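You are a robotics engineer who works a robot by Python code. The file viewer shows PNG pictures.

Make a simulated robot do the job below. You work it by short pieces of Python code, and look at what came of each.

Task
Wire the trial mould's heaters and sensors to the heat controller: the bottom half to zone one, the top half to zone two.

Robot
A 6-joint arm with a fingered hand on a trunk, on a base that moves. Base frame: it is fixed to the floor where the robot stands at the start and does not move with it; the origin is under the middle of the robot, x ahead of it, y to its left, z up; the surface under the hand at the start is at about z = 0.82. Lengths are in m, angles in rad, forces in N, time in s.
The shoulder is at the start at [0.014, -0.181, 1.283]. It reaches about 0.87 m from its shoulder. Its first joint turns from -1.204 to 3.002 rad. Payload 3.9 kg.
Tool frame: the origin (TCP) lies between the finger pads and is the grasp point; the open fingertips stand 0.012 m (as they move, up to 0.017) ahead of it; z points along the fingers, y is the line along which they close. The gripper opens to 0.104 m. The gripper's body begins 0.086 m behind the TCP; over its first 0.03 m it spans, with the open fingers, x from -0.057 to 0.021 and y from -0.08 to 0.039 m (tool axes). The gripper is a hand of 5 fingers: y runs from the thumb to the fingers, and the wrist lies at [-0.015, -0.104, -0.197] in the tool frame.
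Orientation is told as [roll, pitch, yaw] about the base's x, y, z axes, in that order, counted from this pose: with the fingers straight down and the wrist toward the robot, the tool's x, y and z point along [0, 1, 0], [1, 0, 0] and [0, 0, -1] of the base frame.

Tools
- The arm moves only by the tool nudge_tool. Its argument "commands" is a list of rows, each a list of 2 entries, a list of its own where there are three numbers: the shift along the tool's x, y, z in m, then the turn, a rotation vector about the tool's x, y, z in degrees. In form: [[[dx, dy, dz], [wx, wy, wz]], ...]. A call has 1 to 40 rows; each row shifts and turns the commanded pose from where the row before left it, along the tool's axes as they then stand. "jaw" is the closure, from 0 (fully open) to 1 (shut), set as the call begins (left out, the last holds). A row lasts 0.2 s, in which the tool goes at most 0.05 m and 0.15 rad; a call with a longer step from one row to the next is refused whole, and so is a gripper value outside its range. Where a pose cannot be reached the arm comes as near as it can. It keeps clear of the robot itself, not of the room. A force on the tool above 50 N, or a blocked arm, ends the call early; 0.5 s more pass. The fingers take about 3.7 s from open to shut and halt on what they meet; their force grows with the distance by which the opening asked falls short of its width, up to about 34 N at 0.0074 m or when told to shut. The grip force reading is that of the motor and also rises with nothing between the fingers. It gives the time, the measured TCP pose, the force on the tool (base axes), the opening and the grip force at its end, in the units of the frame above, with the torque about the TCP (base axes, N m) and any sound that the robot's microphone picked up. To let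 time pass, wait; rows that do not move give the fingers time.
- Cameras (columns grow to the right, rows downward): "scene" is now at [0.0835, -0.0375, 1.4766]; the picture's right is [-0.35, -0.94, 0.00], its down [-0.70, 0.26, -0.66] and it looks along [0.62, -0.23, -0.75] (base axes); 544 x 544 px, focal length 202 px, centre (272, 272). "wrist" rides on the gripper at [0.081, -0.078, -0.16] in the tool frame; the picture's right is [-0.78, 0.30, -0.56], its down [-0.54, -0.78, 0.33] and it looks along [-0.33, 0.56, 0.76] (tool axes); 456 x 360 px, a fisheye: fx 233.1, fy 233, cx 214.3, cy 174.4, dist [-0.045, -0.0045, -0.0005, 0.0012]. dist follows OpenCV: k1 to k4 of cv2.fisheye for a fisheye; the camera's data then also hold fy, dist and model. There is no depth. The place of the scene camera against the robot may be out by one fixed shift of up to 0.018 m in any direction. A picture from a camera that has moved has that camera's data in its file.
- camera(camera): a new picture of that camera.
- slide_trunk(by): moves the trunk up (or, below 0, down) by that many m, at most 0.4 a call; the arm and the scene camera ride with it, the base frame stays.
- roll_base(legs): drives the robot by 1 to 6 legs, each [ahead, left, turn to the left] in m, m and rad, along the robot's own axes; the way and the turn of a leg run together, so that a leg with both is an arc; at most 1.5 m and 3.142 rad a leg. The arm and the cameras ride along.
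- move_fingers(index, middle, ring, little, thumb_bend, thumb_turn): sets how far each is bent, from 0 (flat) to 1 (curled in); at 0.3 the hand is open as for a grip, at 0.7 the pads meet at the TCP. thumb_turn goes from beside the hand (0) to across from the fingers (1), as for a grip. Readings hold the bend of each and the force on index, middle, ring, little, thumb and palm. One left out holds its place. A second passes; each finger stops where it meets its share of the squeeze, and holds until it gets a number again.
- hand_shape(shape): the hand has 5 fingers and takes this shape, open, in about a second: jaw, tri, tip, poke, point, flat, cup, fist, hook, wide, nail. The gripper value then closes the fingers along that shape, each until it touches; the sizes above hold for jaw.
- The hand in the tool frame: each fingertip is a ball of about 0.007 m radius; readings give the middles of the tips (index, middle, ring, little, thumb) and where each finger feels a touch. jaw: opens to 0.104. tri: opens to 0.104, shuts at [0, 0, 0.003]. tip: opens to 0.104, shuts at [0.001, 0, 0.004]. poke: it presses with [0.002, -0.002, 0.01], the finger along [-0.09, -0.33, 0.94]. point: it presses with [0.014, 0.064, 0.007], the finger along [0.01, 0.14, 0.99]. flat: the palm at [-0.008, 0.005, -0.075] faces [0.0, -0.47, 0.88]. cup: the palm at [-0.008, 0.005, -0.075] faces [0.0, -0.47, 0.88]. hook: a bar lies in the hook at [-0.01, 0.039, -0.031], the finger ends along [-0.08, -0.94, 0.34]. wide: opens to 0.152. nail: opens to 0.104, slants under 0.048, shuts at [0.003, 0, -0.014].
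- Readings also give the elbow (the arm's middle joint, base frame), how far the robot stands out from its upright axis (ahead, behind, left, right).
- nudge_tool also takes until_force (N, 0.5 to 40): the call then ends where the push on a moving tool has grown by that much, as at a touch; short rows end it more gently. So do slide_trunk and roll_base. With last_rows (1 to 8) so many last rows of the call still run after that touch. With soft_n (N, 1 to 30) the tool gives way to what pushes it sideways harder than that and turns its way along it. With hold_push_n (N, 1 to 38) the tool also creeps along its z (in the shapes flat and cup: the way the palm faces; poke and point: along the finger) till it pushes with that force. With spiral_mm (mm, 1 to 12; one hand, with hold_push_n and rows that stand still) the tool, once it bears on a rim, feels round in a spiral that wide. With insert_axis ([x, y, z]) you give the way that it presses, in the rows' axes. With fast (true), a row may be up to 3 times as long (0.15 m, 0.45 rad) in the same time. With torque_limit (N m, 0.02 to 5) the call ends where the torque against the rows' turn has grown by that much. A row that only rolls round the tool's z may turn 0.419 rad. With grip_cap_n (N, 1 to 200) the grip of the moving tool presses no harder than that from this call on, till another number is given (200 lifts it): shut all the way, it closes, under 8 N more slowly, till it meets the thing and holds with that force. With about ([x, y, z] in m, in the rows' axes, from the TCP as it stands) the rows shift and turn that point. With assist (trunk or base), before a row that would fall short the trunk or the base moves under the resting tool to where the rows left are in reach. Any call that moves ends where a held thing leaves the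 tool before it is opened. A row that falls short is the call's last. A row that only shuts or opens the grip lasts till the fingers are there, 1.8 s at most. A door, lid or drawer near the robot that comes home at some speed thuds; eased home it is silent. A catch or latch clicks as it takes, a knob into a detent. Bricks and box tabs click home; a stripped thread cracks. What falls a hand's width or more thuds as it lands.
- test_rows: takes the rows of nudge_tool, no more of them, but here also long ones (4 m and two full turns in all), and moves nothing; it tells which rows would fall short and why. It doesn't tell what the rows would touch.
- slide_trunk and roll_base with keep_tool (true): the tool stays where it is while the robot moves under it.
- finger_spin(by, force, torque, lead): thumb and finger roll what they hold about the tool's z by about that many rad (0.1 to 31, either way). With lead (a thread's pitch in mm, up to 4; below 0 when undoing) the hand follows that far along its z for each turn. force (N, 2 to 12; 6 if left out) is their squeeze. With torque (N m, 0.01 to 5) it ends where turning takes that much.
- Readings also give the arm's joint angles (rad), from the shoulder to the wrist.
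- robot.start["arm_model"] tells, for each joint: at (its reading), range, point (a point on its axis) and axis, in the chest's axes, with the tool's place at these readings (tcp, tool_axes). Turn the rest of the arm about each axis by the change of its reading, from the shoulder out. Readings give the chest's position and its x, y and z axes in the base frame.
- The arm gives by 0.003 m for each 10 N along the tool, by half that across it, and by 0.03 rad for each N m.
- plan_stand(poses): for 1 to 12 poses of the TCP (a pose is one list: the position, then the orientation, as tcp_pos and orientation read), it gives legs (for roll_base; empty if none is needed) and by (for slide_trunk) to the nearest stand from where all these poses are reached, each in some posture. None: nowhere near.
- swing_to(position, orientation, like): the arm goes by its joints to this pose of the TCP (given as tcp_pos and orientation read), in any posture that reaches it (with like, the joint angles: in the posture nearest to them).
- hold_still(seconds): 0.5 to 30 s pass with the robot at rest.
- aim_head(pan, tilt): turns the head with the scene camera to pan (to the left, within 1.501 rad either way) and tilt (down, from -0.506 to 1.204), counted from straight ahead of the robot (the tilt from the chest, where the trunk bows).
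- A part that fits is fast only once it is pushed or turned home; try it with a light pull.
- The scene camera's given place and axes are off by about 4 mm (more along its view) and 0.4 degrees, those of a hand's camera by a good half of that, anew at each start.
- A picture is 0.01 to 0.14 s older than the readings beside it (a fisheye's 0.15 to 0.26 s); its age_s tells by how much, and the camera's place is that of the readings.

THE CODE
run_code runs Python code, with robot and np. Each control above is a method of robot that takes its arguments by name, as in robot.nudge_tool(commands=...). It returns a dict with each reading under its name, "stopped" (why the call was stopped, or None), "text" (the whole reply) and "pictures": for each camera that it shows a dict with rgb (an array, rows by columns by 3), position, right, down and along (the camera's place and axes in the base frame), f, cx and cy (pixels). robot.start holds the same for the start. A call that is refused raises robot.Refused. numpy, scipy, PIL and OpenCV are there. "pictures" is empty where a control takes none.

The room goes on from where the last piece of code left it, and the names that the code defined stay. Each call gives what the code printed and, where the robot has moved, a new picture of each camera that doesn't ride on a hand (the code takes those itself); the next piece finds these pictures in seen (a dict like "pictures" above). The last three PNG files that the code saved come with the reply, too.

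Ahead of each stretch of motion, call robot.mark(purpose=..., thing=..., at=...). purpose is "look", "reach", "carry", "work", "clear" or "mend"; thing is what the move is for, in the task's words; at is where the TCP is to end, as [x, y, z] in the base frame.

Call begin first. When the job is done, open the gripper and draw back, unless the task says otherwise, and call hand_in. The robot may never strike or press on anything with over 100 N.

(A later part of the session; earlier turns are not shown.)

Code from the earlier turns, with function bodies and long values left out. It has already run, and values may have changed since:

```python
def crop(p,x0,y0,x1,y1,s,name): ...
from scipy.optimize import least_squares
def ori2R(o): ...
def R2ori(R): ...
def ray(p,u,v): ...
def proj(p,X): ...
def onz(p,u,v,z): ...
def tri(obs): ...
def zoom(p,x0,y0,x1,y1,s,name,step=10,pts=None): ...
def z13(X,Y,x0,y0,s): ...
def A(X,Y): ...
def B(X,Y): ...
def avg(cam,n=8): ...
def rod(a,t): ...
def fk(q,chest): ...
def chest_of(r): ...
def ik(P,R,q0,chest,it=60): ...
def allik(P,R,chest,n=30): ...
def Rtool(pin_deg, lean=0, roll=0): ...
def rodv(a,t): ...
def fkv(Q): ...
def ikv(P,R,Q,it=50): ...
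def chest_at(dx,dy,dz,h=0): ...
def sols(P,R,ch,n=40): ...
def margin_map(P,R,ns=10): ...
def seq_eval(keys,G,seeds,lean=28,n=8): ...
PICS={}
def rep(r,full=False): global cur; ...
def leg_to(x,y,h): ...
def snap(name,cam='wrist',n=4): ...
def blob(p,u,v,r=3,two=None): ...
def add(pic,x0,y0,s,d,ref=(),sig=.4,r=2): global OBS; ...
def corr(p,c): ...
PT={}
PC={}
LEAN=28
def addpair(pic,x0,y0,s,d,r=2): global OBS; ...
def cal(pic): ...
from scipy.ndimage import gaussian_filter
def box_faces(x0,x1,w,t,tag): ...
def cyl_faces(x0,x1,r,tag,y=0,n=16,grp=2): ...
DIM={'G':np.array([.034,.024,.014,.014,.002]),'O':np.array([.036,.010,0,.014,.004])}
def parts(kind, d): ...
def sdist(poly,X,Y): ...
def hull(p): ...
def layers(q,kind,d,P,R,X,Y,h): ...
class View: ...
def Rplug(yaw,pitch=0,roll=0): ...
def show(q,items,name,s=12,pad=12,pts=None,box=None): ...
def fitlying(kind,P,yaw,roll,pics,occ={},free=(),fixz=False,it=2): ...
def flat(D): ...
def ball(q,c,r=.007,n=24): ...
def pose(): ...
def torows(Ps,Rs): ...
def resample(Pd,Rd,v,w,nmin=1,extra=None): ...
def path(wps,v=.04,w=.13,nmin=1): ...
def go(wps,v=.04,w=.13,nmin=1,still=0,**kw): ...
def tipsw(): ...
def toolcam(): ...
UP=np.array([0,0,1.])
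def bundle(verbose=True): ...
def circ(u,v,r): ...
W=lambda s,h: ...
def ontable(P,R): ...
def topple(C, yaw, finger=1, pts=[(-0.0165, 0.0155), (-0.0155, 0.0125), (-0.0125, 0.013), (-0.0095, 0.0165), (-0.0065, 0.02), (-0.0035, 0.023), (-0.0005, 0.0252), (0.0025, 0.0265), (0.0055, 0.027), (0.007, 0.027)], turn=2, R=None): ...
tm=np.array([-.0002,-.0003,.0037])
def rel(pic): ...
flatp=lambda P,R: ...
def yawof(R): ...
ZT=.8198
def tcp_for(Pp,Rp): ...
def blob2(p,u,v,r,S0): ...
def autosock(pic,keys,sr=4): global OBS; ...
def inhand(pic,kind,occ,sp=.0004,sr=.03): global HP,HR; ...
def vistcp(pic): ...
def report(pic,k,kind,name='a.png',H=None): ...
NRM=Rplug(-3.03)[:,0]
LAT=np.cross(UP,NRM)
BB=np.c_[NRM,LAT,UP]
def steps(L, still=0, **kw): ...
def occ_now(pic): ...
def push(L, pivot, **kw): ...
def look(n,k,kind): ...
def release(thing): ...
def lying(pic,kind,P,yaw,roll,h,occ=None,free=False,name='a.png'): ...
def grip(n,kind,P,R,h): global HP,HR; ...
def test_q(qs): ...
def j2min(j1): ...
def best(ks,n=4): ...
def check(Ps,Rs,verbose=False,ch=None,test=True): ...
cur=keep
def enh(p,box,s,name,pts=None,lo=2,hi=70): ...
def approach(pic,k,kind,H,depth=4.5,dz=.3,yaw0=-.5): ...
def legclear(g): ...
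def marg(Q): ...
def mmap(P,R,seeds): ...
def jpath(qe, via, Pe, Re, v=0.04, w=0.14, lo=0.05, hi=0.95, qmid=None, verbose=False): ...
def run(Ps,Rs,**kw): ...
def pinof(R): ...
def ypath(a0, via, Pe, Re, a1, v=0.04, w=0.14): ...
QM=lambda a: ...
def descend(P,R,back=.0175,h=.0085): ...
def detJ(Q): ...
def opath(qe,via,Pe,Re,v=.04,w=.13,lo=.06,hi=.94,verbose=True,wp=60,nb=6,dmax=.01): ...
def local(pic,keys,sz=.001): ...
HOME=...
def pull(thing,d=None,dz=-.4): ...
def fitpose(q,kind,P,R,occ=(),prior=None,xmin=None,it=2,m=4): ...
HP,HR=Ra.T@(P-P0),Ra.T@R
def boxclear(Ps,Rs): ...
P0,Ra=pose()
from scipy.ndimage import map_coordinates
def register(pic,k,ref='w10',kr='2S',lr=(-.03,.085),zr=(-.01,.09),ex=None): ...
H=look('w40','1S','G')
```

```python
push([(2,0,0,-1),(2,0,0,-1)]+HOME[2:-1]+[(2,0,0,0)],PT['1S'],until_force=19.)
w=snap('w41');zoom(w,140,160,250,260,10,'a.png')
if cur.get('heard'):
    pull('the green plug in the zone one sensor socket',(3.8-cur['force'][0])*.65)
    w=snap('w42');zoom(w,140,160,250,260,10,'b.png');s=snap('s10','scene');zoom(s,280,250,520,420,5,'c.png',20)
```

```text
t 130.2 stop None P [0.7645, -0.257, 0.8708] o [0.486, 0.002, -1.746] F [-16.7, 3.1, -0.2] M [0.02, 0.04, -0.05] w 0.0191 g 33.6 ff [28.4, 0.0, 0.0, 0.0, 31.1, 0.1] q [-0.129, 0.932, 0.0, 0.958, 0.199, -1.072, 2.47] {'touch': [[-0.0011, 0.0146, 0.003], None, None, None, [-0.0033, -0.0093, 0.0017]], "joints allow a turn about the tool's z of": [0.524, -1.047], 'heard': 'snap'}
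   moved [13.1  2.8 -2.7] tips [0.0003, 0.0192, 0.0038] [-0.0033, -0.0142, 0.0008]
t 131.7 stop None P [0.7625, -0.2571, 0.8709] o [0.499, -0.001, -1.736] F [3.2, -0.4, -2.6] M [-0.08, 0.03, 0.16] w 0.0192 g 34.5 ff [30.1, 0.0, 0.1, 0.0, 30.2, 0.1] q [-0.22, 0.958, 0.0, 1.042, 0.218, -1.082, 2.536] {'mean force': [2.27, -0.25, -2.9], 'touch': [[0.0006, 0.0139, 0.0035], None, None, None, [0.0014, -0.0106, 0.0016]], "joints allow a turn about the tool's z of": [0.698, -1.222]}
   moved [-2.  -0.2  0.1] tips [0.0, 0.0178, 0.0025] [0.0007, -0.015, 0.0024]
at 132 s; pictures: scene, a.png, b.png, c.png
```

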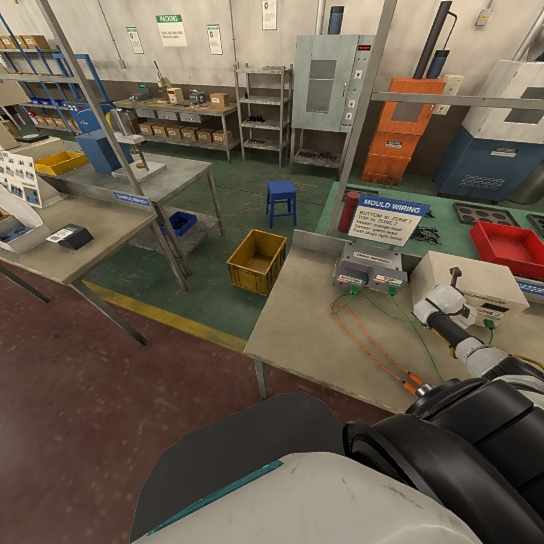

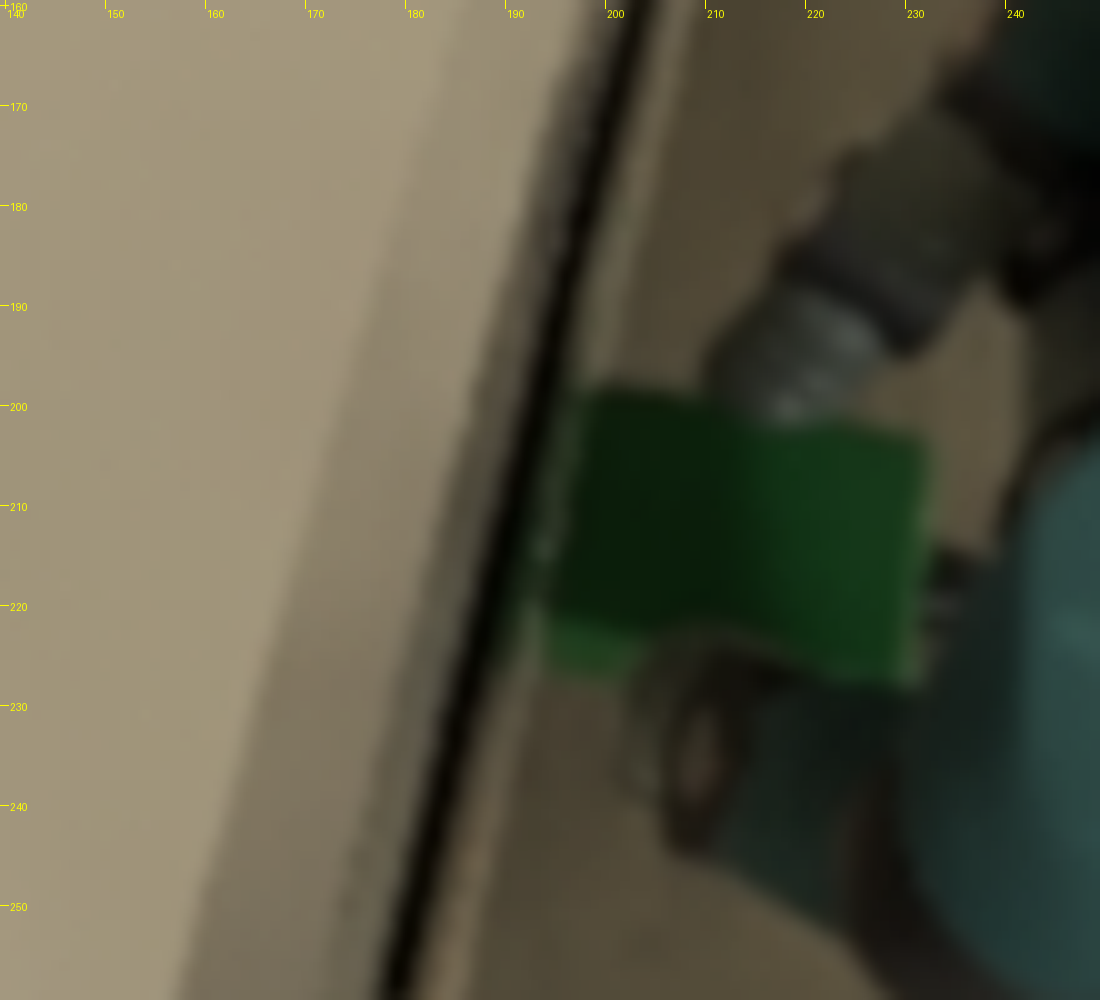

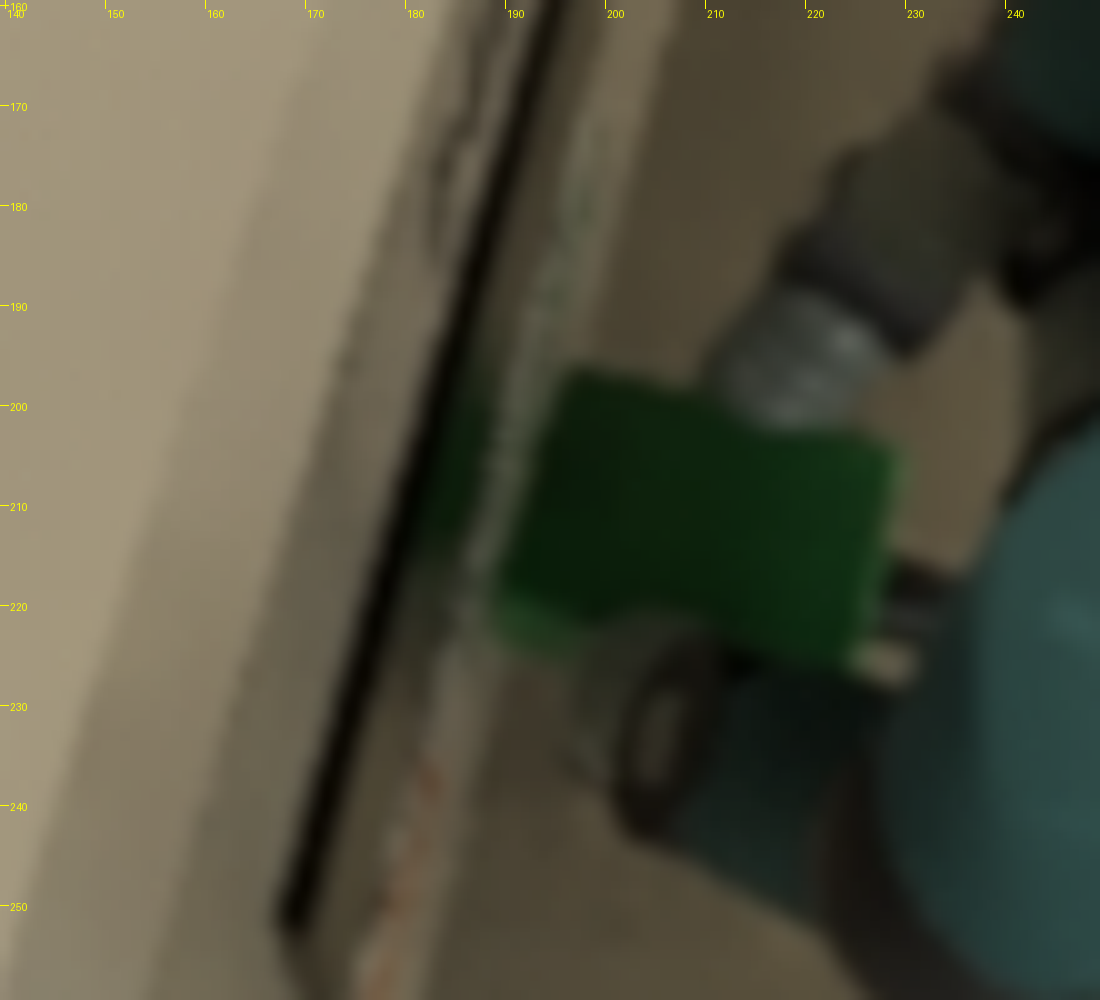

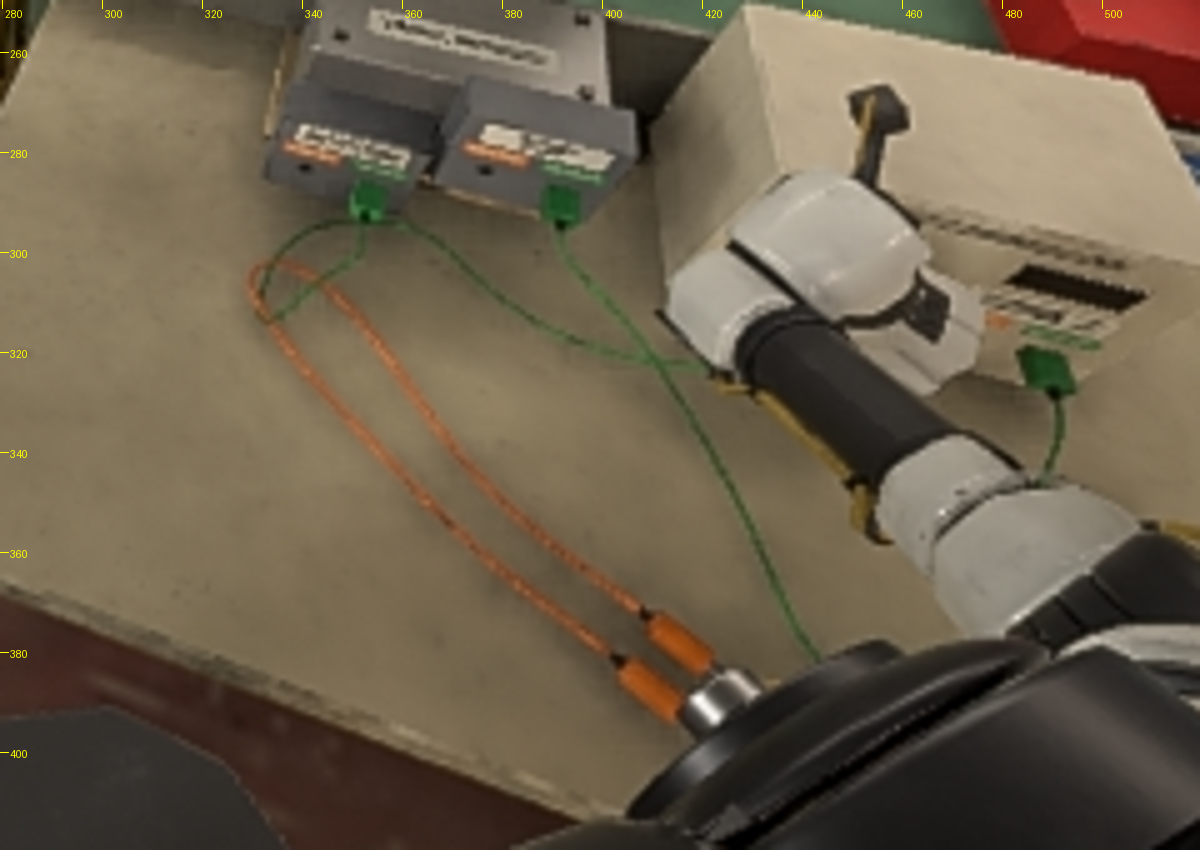

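```python
release('green sensor plug in zone one');P0,Ra=pose()
DIM['O'][:]=[.0325,.0095,0,.0135,.004]
O1a=fitlying('O',np.array([.490,-.1457,ZT+.0096]),-121,0,['w2','w3','w16','w17'],occ={'w17':occ_now('w17')},fixz=True,free=(0,1))
O1b=fitlying('O',np.r_[(PT['rO1b']+.0365*Rplug(-121)[:,0])[:2],ZT+.0096],-121,0,['w2','w16','w17'],fixz=True)
zoom(PICS['s9'],395,360,435,400,20,'a.png',5,proj(cal('s9'),np.array([o[0]-d*Rplug(o[1])[:,0] for o in (O1a,O1b) for d in (0,.0365)])))
Rh=Rtool(O1b[1],LEAN);Cb=O1b[0]-.018*Rplug(O1b[1])[:,0];Ph=np.r_[Cb[:2],ZT+.04]+.0015*Rh[:,1]-Rh@tm
qe,e=ik(Ph,Rh,[-.5,1.1,0,1.5,1.5,-1.7,-1.9],chest_of(cur));print(qe,e)
pp=opath(qe,[P0-.028*NRM+.03*UP,np.array([.6,-.14,.93]),Ph+[.012,.004,.028]],Ph,Rh,w=.14,dmax=.006,wp=25);ok=check(*pp);boxclear(*pp)
```

```text
t 133.5 stop None P [0.7608, -0.2562, 0.8722] o [0.499, 0.0, -1.736] F [0.0, 0.6, 0.9] M [-0.02, 0.01, -0.04] w 0.035 g 0.1 ff [0.0, 0.1, 0.0, 0.1, 0.0, 0.0] q [-0.215, 0.956, 0.0, 1.037, 0.218, -1.079, 2.531] {'mean force': [0.5, -0.09, -1.2], "joints allow a turn about the tool's z of": [0.698, -1.222]}
O [ 0.4902 -0.1437  0.8294] yaw -120.7 [0.0325 0.01   0.     0.0135 0.004 ] rms 3.67
O [ 0.4568 -0.124   0.8294] yaw -119.4 [0.0325 0.01   0.     0.0135 0.004 ] rms 4.13
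[-0.5648  1.1767  0.      1.6344  1.6097 -1.6788 -1.8375] 4.0431127758263624e-05
det ends [-0.0156 -0.0133] min 0.0068 margin 0.33 dev 0.0041
0 [ 0.761 -0.256  0.872] pin -9 1 roll 0 zmin 0.862 xmax 0.771
1 [ 0.757 -0.257  0.881] pin -8 -2 roll 0 zmin 0.87 xmax 0.772
2 [ 0.751 -0.256  0.888] pin -5 -8 roll 0 zmin 0.876 xmax 0.778
3 [ 0.744 -0.255  0.892] pin 0 -14 roll 0 zmin 0.881 xmax 0.784
6 [ 0.725 -0.251  0.907] pin 18 -31 roll 4 zmin 0.893 xmax 0.791
9 [ 0.702 -0.232  0.916] pin 45 -40 roll 15 zmin 0.898 xmax 0.78
12 [ 0.674 -0.202  0.919] pin 76 -41 roll 28 zmin 0.897 xmax 0.757
15 [ 0.644 -0.172  0.923] pin 104 -33 roll 42 zmin 0.898 xmax 0.731
18 [ 0.616 -0.149  0.929] pin 126 -21 roll 52 zmin 0.902 xmax 0.721
21 [ 0.587 -0.134  0.929] pin 146 -8 roll 55 zmin 0.902 xmax 0.701
24 [ 0.554 -0.121  0.923] pin 165 3 roll 48 zmin 0.895 xmax 0.67
27 [ 0.52  -0.11   0.913] pin -174 11 roll 36 zmin 0.883 xmax 0.643
30 [ 0.491 -0.104  0.901] pin -152 13 roll 22 zmin 0.877 xmax 0.61
33 [ 0.474 -0.103  0.886] pin -131 7 roll 8 zmin 0.873 xmax 0.58
34 [ 0.469 -0.102  0.879] pin -125 4 roll 4 zmin 0.868 xmax 0.571
35 [ 0.466 -0.103  0.872] pin -121 1 roll 1 zmin 0.861 xmax 0.565
36 [ 0.465 -0.106  0.863] pin -119 0 roll 0 zmin 0.853 xmax 0.561
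rows 36 margins [0.49, 0.54, 0.65, 0.77, 0.78, 0.79, 0.79, 0.78, 0.77, 0.77, 0.77, 0.76, 0.74, 0.72, 0.69, 0.67, 0.65, 0.63, 0.61, 0.59, 0.58, 0.56, 0.54, 0.53, 0.51, 0.49, 0.47, 0.46, 0.44, 0.43, 0.41, 0.4, 0.39, 0.38, 0.36, 0.34, 0.33] err 0.0001 maxdq 0.15 qend [-0.56  1.18  1.63  1.61 -1.68 -1.84]
  test: every row is in reach
box clearance mm [7, 11, 19, 26, 24, 20, 17, 15, 15, 16, 19, 23, 29, 37, 44, 46, 48, 52, 57, 64, 74, 88, 100, 109, 109, 111, 113, 117, 119, 122, 124, 127, 130, 133, 134, 134, 133]
at 133 s; pictures: scene, a.png
```

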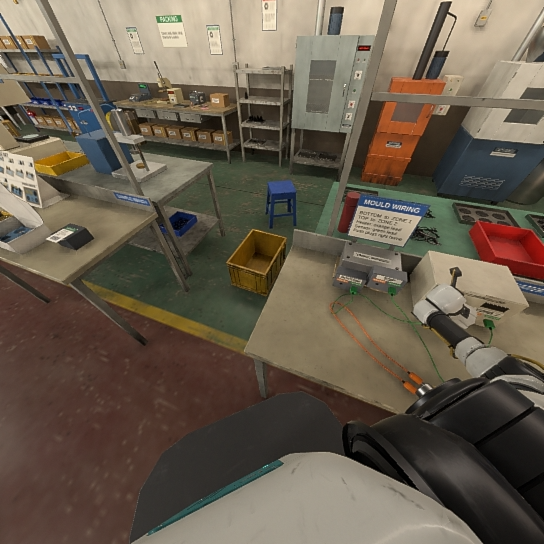

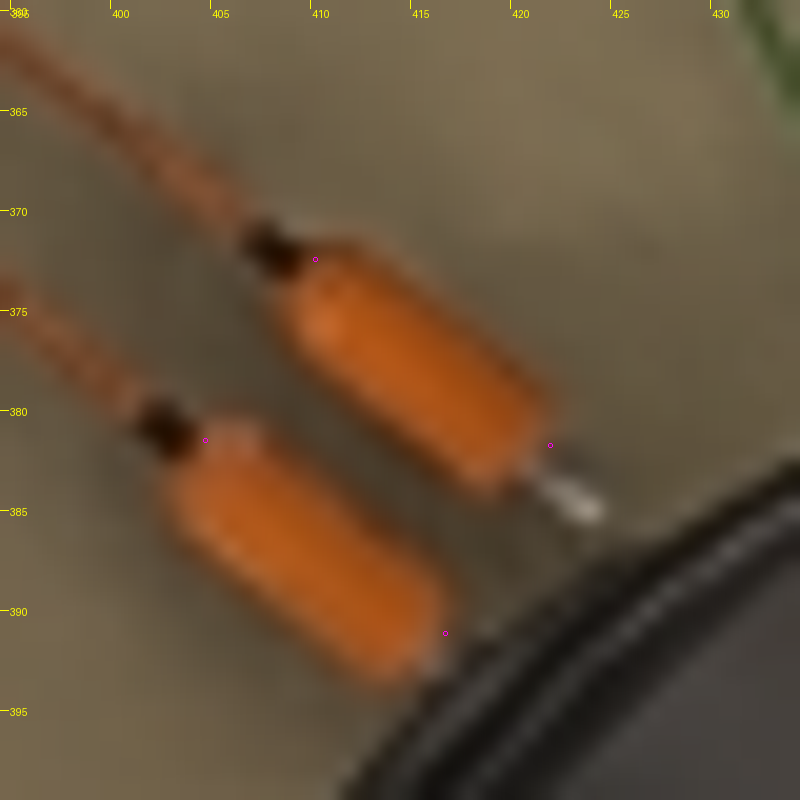

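```python
pp=opath(qe,[P0-.052*NRM+.048*UP,np.array([.585,-.14,.935]),Ph+[.012,.004,.028]],Ph,Rh,w=.14,dmax=.006,wp=30,verbose=False);ok=check(*pp);boxclear(*pp)
if ok and boxclear(pp[0][3:],pp[1][3:])>24:
    robot.mark(purpose='reach',thing='orange heater lead, first plug',at=(Ph-.029*UP).tolist())
    run(*pp,jaw=.725);print(cur['fingertips']);w=snap('w43');zoom(w,0,0,456,360,2.5,'b.png',20)
    P,R=lying('w43','O',O1b[0],O1b[1],0,.0098);print('tips in plug',(tipsw()-P)@R)
```

```text
det ends [-0.0156 -0.0133] min 0.006 margin 0.33 dev 0.0044
rows 37 margins [0.49, 0.53, 0.62, 0.74, 0.76, 0.75, 0.74, 0.74, 0.73, 0.73, 0.72, 0.71, 0.7, 0.68, 0.66, 0.65, 0.63, 0.61, 0.6, 0.58, 0.57, 0.55, 0.54, 0.52, 0.5, 0.49, 0.47, 0.45, 0.44, 0.43, 0.42, 0.41, 0.4, 0.39, 0.38, 0.36, 0.35, 0.33] err 0.0001 maxdq 0.15 qend [-0.56  1.18  1.63  1.61 -1.68 -1.84]
  test: every row is in reach
box clearance mm [7, 12, 23, 34, 32, 29, 27, 25, 24, 24, 26, 29, 35, 41, 48, 51, 52, 55, 59, 64, 70, 81, 94, 105, 116, 117, 118, 120, 121, 122, 124, 126, 129, 131, 134, 135, 135, 133]
box clearance mm [34, 32, 29, 27, 25, 24, 24, 26, 29, 35, 41, 48, 51, 52, 55, 59, 64, 70, 81, 94, 105, 116, 117, 118, 120, 121, 122, 124, 126, 129, 131, 134, 135, 135, 133]
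at 133 s; pictures: scene
```

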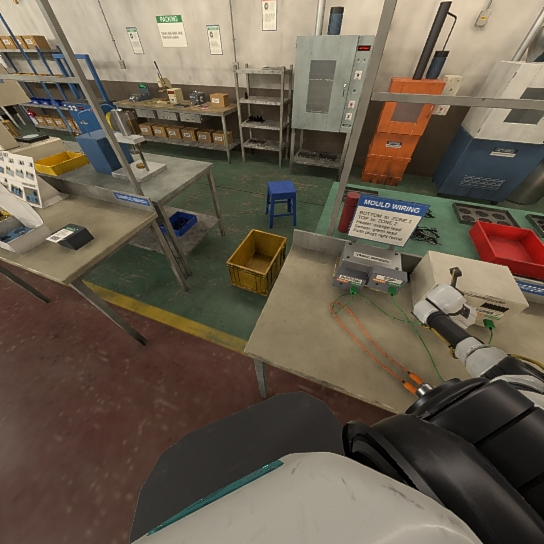

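```python
robot.mark(purpose='reach',thing='orange heater lead, first plug',at=(Ph-.029*UP).tolist())
run(*pp,jaw=.725);print(cur['fingertips']);w=snap('w43');zoom(w,0,0,456,360,2.5,'b.png',20)
P,R=lying('w43','O',O1b[0],O1b[1],0,.0098);print('tips in plug',(tipsw()-P)@R)
s=snap('s11','scene');zoom(s,280,250,520,420,5,'c.png',20)
```

```text
t 141.5 stop None P [0.4642, -0.1057, 0.8644] o [0.487, -0.004, 2.623] F [-0.5, -0.1, 0.3] M [-0.04, 0.01, 0.0] w 0.0278 g 0.0 ff [0.0, 0.1, 0.1, 0.0, 0.0, 0.1] q [-0.586, 1.201, 0.0, 1.66, 1.637, -1.653, -1.819] {"joints allow a turn about the tool's z of": [0.349, -0.349]}
   miss mm [-0.6  0.4  1.2] deg [ 0.2   0.15 -0.27]
[[-0.0002, 0.0215, 0.004], [-0.0095, -0.0038, -0.047], [-0.0242, -0.0071, -0.0548], [-0.036, -0.0089, -0.0617], [0.0002, -0.0222, 0.0029]]
fit [ 0.4555 -0.1249  0.8296] ypr [-119.5   -0.     0. ] rms 3.05
tips in plug [[-0.0193 -0.0234  0.0313]
 [-0.0193  0.0203  0.0323]]
at 142 s; pictures: scene, b.png, a.png, c.png
```

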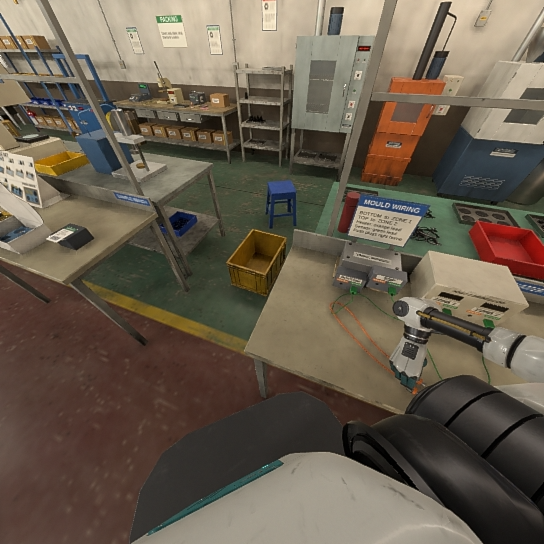

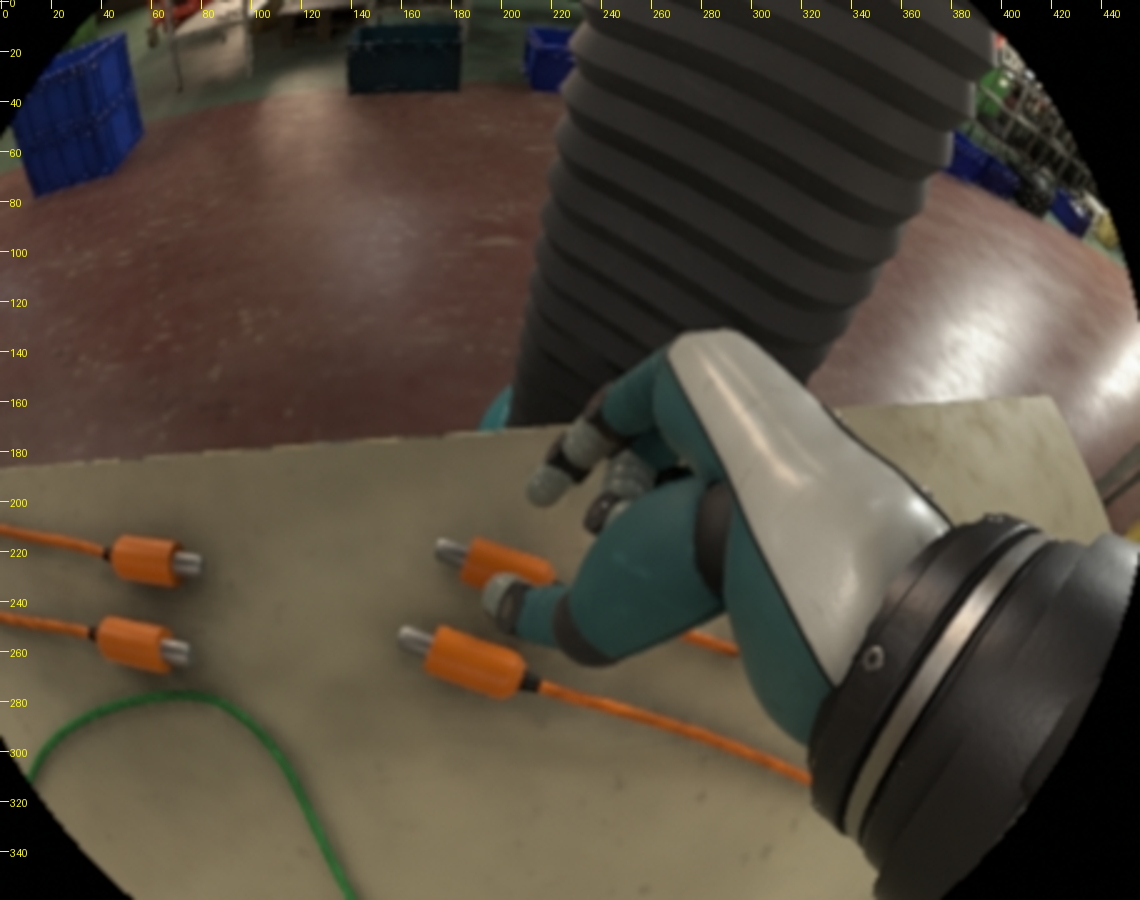

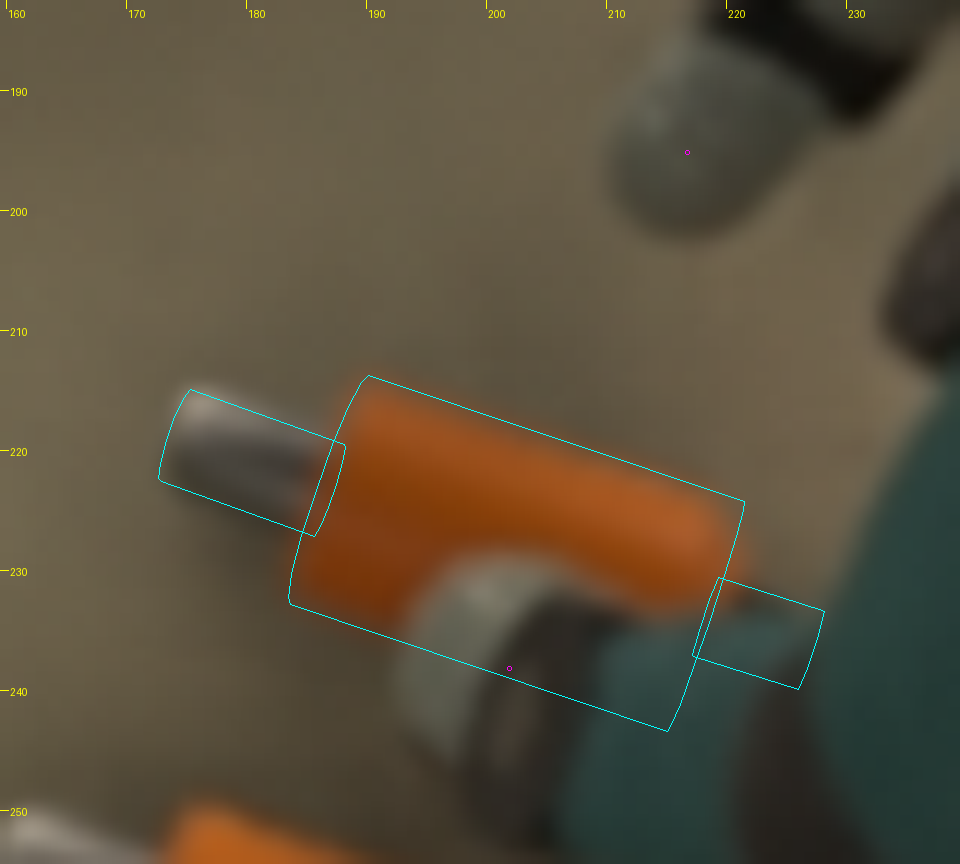

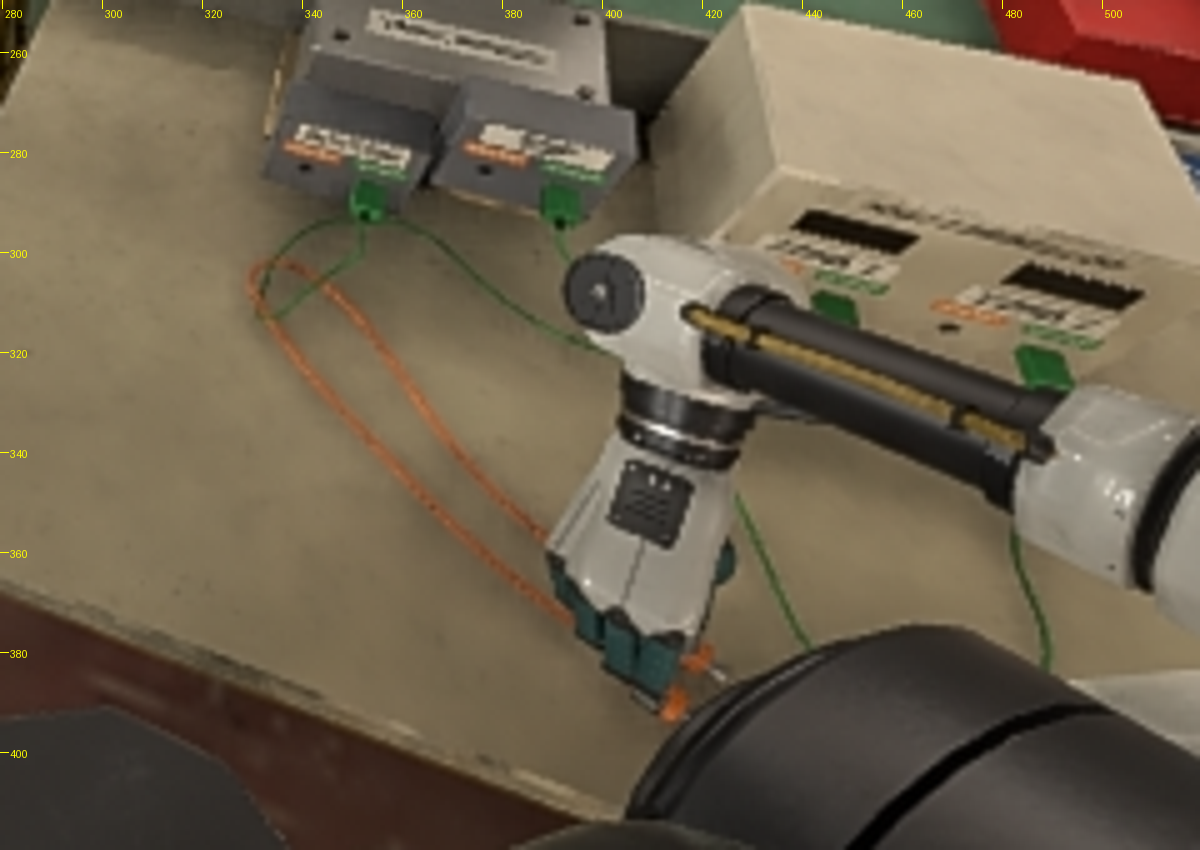

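```python
Pa,Ra_=lying('w43','O',O1a[0],O1a[1],0,.01,name='b.png')
def descend(P,R,back=.0175,h=.0085,side=0):
    Rg=Rtool(yawof(R),LEAN);Cg=P-back*R[:,0]+side*Rg[:,1];Cg[2]=ZT+h;Pn=Cg-Rg@tm;dz=pose()[0][2]-Pn[2]
    go([(Pn+.55*dz*UP,Rg),(Pn,Rg)],v=.005,until_force=2.);print(tipsw())
descend(P,R,side=.002)
w=snap('w44');P,R=lying('w44','O',P,yawof(R),0,.01);tp=(tipsw()-P)@R;print('tips in plug',tp)
if np.abs(tp[:,2]).max()<.003:
    ok=grip('w45','O',P,R,.01);print(ok,HP)
    P0,Ra=pose();Pt,Rt=tcp_for(PT['BH']-.04*NRM,Rplug(-4))
    qe,e=ik(Pt,Rt,[.3,.4,0,1.1,-.4,-1.5,2.4],chest_of(cur))
    pp=opath(qe,[P0+[.002,.003,.04],np.array([.58,.04,.93]),Pt+[-.03,-.008,.03]],Pt,Rt,dmax=.007,wp=40);check(*pp);boxclear(*pp)
```

```text
fit [ 0.4895 -0.1442  0.83  ] ypr [-120.6   -0.2    0.1] rms 3.58
t 144.2 stop stopped in row 9: the force on the tool changed by as much as was asked; the commanded pose now lies on the row's line, as far along as the tool got P [0.462, -0.107, 0.8327] o [0.486, -0.001, 2.62] F [-0.4, -0.5, 0.1] M [0.04, 0.02, -0.01] w 0.0282 g 0.0 ff [0.1, 0.1, 0.0, 0.1, 0.0, 0.0] q [-0.468, 1.026, 0.0, 1.559, 1.461, -1.765, -1.868] {"joints allow a turn about the tool's z of": [0.524, -0.175], 'stopped in row 9': "the force on the tool changed by as much as was asked; the commanded pose now lies on the row's line, as far along as the tool got"}
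   miss mm [-0.9  0.1  1. ] deg [ 0.16 -0.03 -0.39]
[[ 0.4425 -0.0978  0.8291]
 [ 0.4805 -0.1194  0.8302]]
fit [ 0.455  -0.1243  0.8296] ypr [-119.6   -0.2    0. ] rms 4.03
tips in plug [[-0.017  -0.024  -0.0005]
 [-0.0169  0.0197  0.0006]]
t 146.6 stop None P [0.4613, -0.1078, 0.8335] o [0.489, 0.001, 2.62] F [-0.5, 0.1, 2.4] M [-0.05, -0.03, 0.0] w 0.015 g 15.3 ff [14.5, 0.0, 0.0, 0.1, 15.4, 0.0] q [-0.459, 1.019, 0.0, 1.55, 1.452, -1.772, -1.871] {'mean force': [0.0, -0.27, 0.66], 'touch': [[0.0, 0.0107, 0.004], None, None, None, [0.0003, -0.0086, 0.003]], "joints allow a turn about the tool's z of": [0.524, -0.175]}
fit [ 0.4503 -0.1227  0.8297] ypr [-121.1   -0.1    0. ] rms 4.95
tips in plug [[-0.015828549887875736, -0.013310368306000915, -0.0002785870244537666], [-0.017140143594352873, 0.01426806841532524, 0.0009212254429508753]]
False [0.0145 0.0021 0.012 ]
det ends [-0.0177 -0.0405] min 0.0135 margin 0.17 dev 0.0028
0 [ 0.461 -0.108  0.834] pin -120 0 roll 0 zmin 0.823 xmax 0.558
1 [ 0.461 -0.107  0.848] pin -121 2 roll 1 zmin 0.837 xmax 0.56
2 [ 0.462 -0.107  0.857] pin -125 6 roll 5 zmin 0.845 xmax 0.564
3 [ 0.463 -0.107  0.866] pin -131 9 roll 9 zmin 0.852 xmax 0.569
6 [ 0.471 -0.094  0.887] pin -150 16 roll 23 zmin 0.859 xmax 0.589
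9 [ 0.493 -0.063  0.903] pin -170 14 roll 38 zmin 0.87 xmax 0.616
12 [ 0.523 -0.024  0.916] pin 170 5 roll 49 zmin 0.887 xmax 0.641
15 [0.554 0.012 0.927] pin 152 -7 roll 54 zmin 0.9 xmax 0.667
18 [0.581 0.041 0.93 ] pin 133 -19 roll 50 zmin 0.903 xmax 0.69
21 [0.609 0.064 0.925] pin 112 -29 roll 40 zmin 0.899 xmax 0.699
24 [0.64  0.087 0.916] pin 86 -34 roll 29 zmin 0.894 xmax 0.721
27 [0.671 0.108 0.908] pin 60 -31 roll 19 zmin 0.889 xmax 0.739
30 [0.697 0.123 0.896] pin 36 -24 roll 11 zmin 0.88 xmax 0.742
33 [0.719 0.131 0.88 ] pin 15 -13 roll 4 zmin 0.866 xmax 0.74
35 [0.734 0.137 0.87 ] pin 3 -4 roll 2 zmin 0.858 xmax 0.74
36 [0.74  0.138 0.861] pin -1 -2 roll 1 zmin 0.85 xmax 0.746
37 [0.744 0.139 0.855] pin -3 0 roll 0 zmin 0.844 xmax 0.751
rows 37 margins [0.23, 0.25, 0.26, 0.27, 0.27, 0.27, 0.27, 0.26, 0.25, 0.25, 0.24, 0.23, 0.23, 0.22, 0.22, 0.21, 0.2, 0.2, 0.19, 0.18, 0.18, 0.17, 0.17, 0.17, 0.18, 0.18, 0.19, 0.21, 0.22, 0.24, 0.27, 0.29, 0.32, 0.36, 0.38, 0.35, 0.34, 0.34] err 0.0001 maxdq 0.14 qend [ 0.31  0.21  1.13 -0.58 -1.53  2.43]
  test: every row is in reach
box clearance mm [127, 130, 132, 132, 132, 131, 130, 129, 128, 127, 128, 130, 134, 138, 138, 126, 117, 108, 102, 98, 94, 92, 91, 89, 81, 75, 69, 65, 62, 61, 60, 61, 63, 65, 62, 56, 51, 48]
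at 147 s; pictures: scene, b.png, a.png, c.png
```

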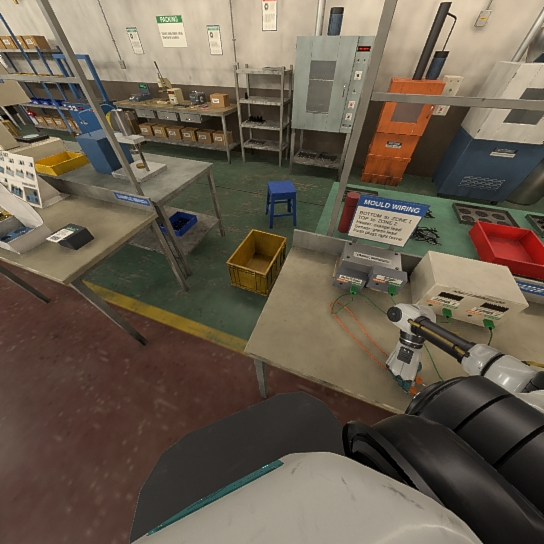

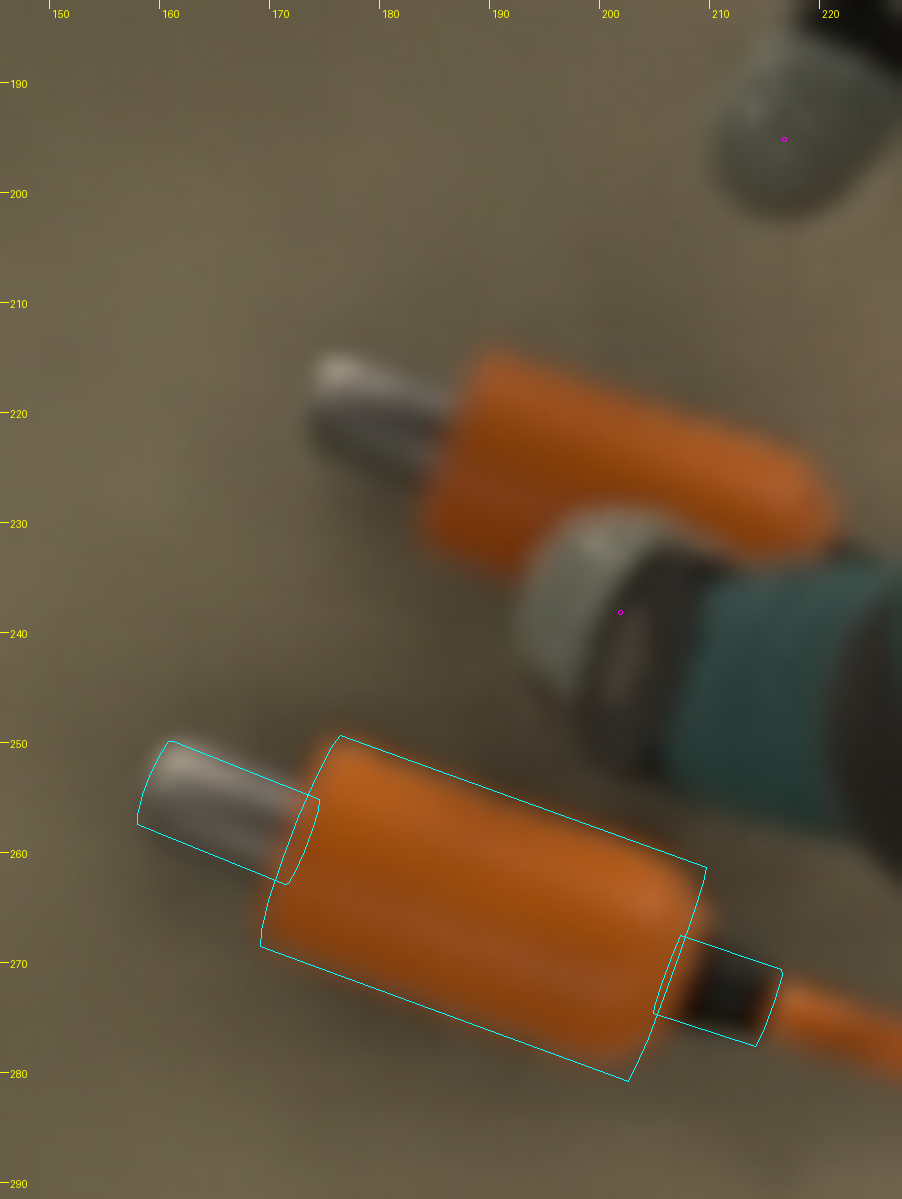

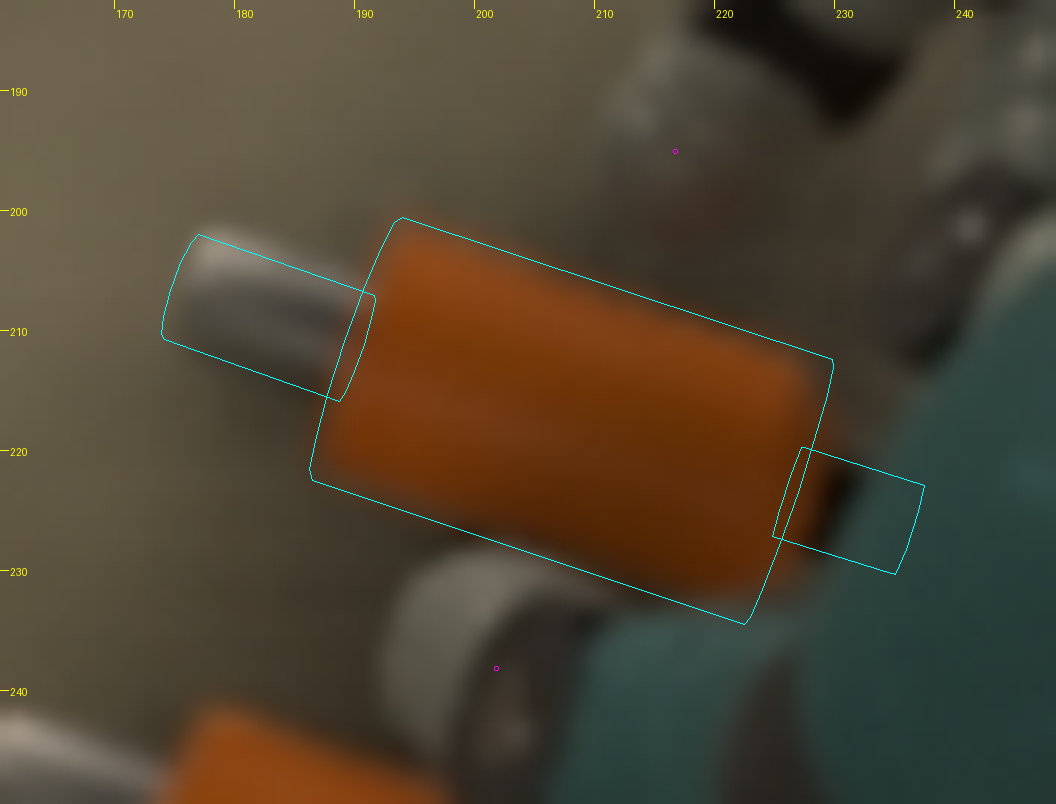

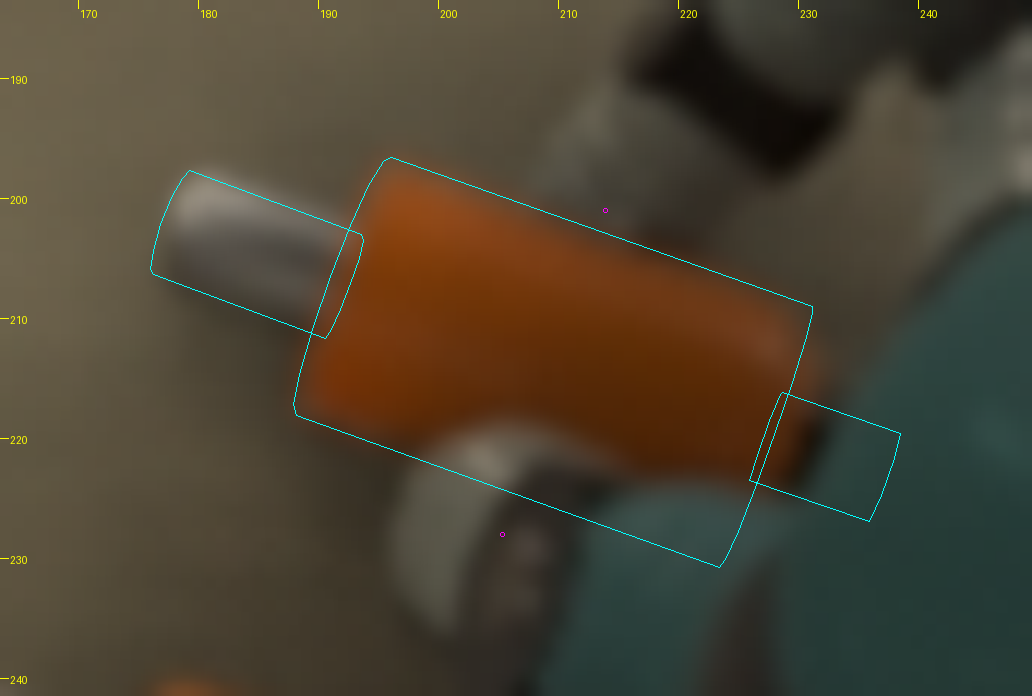

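```python
robot.mark(purpose='carry',thing='orange heater plug to the BOTTOM half heater socket',at=(Pt+.04*NRM).tolist())
run(*pp)
w46=snap('w46')
```

```text
t 155.2 stop None P [0.7449, 0.1417, 0.8524] o [0.487, -0.003, -1.612] F [0.2, 0.6, -0.5] M [0.05, 0.0, -0.03] w 0.0162 g 15.3 ff [14.2, 0.1, 0.0, 0.1, 14.1, 0.0] q [0.304, 0.204, 0.0, 1.136, -0.595, -1.529, 2.424] {'touch': [[0.0021, 0.01, 0.0045], None, None, None, [0.0016, -0.0086, 0.0019]], "joints allow a turn about the tool's z of": [0.698, -2.094]}
   miss mm [ 1.1  3.  -2.6] deg [-0.19  0.01  0.46]
at 155 s; pictures: scene
```

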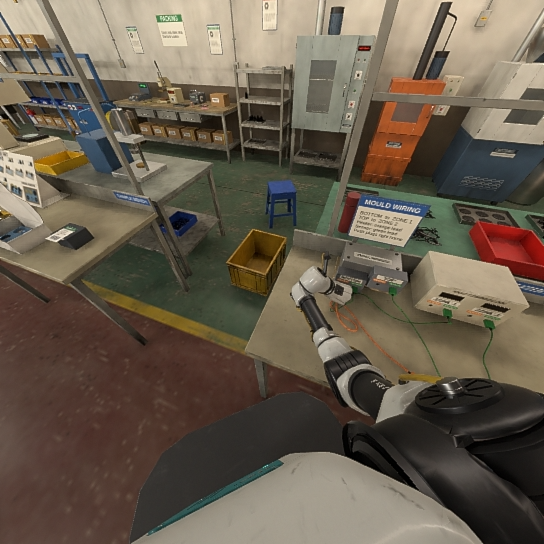

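```python
zoom(w46,0,0,456,360,2,'c.png',pts=[PT['BH'],PT['TH']]) if False else None
print(HOME)
print(proj(cal('w46'),np.array([PT[k] for k in ('BH','BS','TH','TS','1H')])))
zoom(w46,100,100,320,280,5,'a.png')
zoom(w46,0,0,456,360,2,'b.png')
```

```text
[(2, 0, 0, 0), (2, 0, 0, -0.5), (2, 0, 0, -1), (2, 0, 0, -1), (2, 0, 0, -1), (2, 0, 0, -0.7), (2, 0, 0, -0.3), (2, 0, 0, 0), (2, 0, 0, 0), (1.5, 0, 0, 0), (1.5, 0, 0, 0)]
[[154.0559 188.1033]
 [178.0668 143.9629]
 [205.937   68.0168]
 [220.4796  49.7631]
 [240.5552  39.5615]]
at 155 s; pictures: a.png, b.png
```

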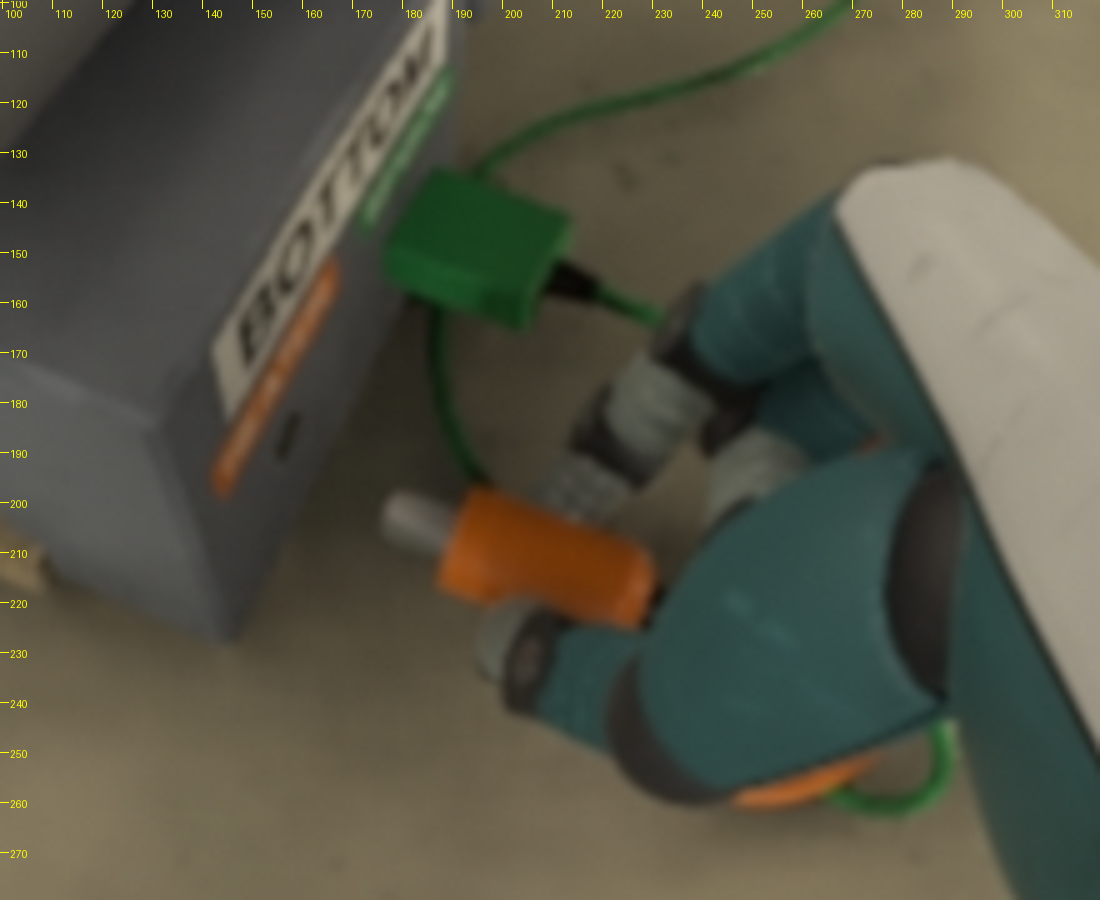

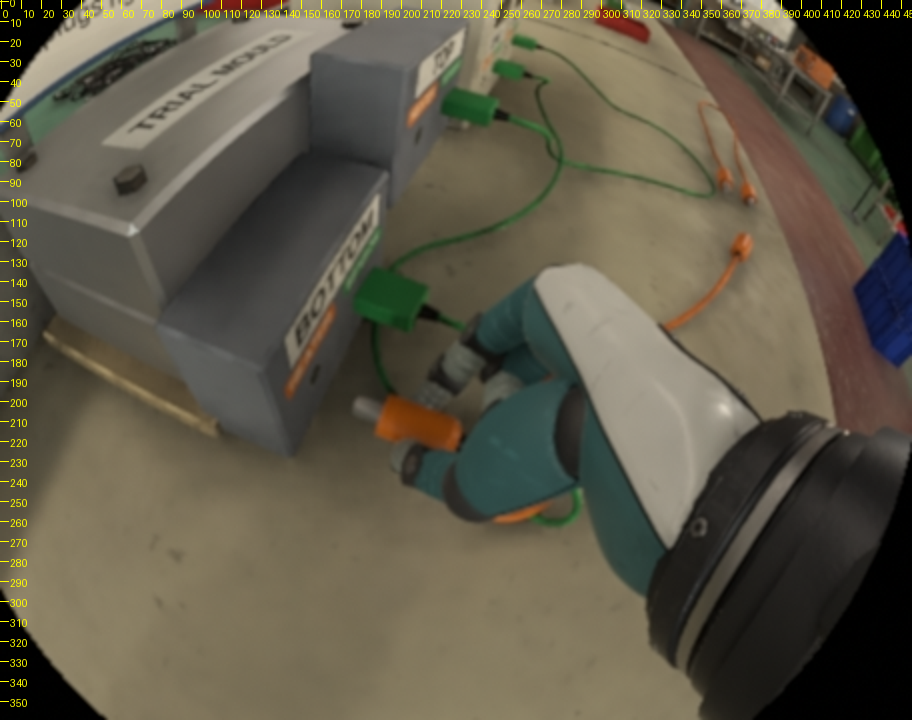

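```python
autosock('w46',['BH','TH']);local('w46',['BH','TH']);H=inhand('w46','O',occ_now('w46'));report('w46','BH','O','a.png',H)
report('w46','BH','O','b.png');print(PICS['w46']['P'], H[0],HP)
zoom(enh(w46) if False else w46,135,165,185,215,20,'c.png',pts=proj(cal('w46'),np.array([PT['BH']+.0047*(np.cos(t)*LAT+np.sin(t)*UP) for t in np.linspace(0,6.28,16)])))
```

```text
BH [ 3.1 -1.4]; TH [ 2.7 -0.5]; 
local shift mm [ 2.1  2.3 -0.1] res [ 0.11  0.02 -0.13 -0.03 -0.05]
fit [0.7639 0.1383 0.8488] ypr [-5.3 -0.2 -0.2] rms 3.7
 slip mm [ 0.8 -0.5  0.2] deg [ 0.  -0.2 -1.8]
vis-read [3.1 2.8 0.3] tip-socket (in,left,up) mm [-21.9   5.1  -2.1] face [-35.4   5.7  -2.1] ypr [-2.3 -0.1 -0.1]
vis-read [3.1 2.8 0.3] tip-socket (in,left,up) mm [-22.6   6.   -2.3] face [-36.1   6.2  -2.3] ypr [-0.6  0.1 -0.1]
[0.7449 0.1417 0.8524] [0.0152 0.0026 0.0122] [0.0145 0.0021 0.012 ]
at 155 s; pictures: a.png, b.png, c.png
```

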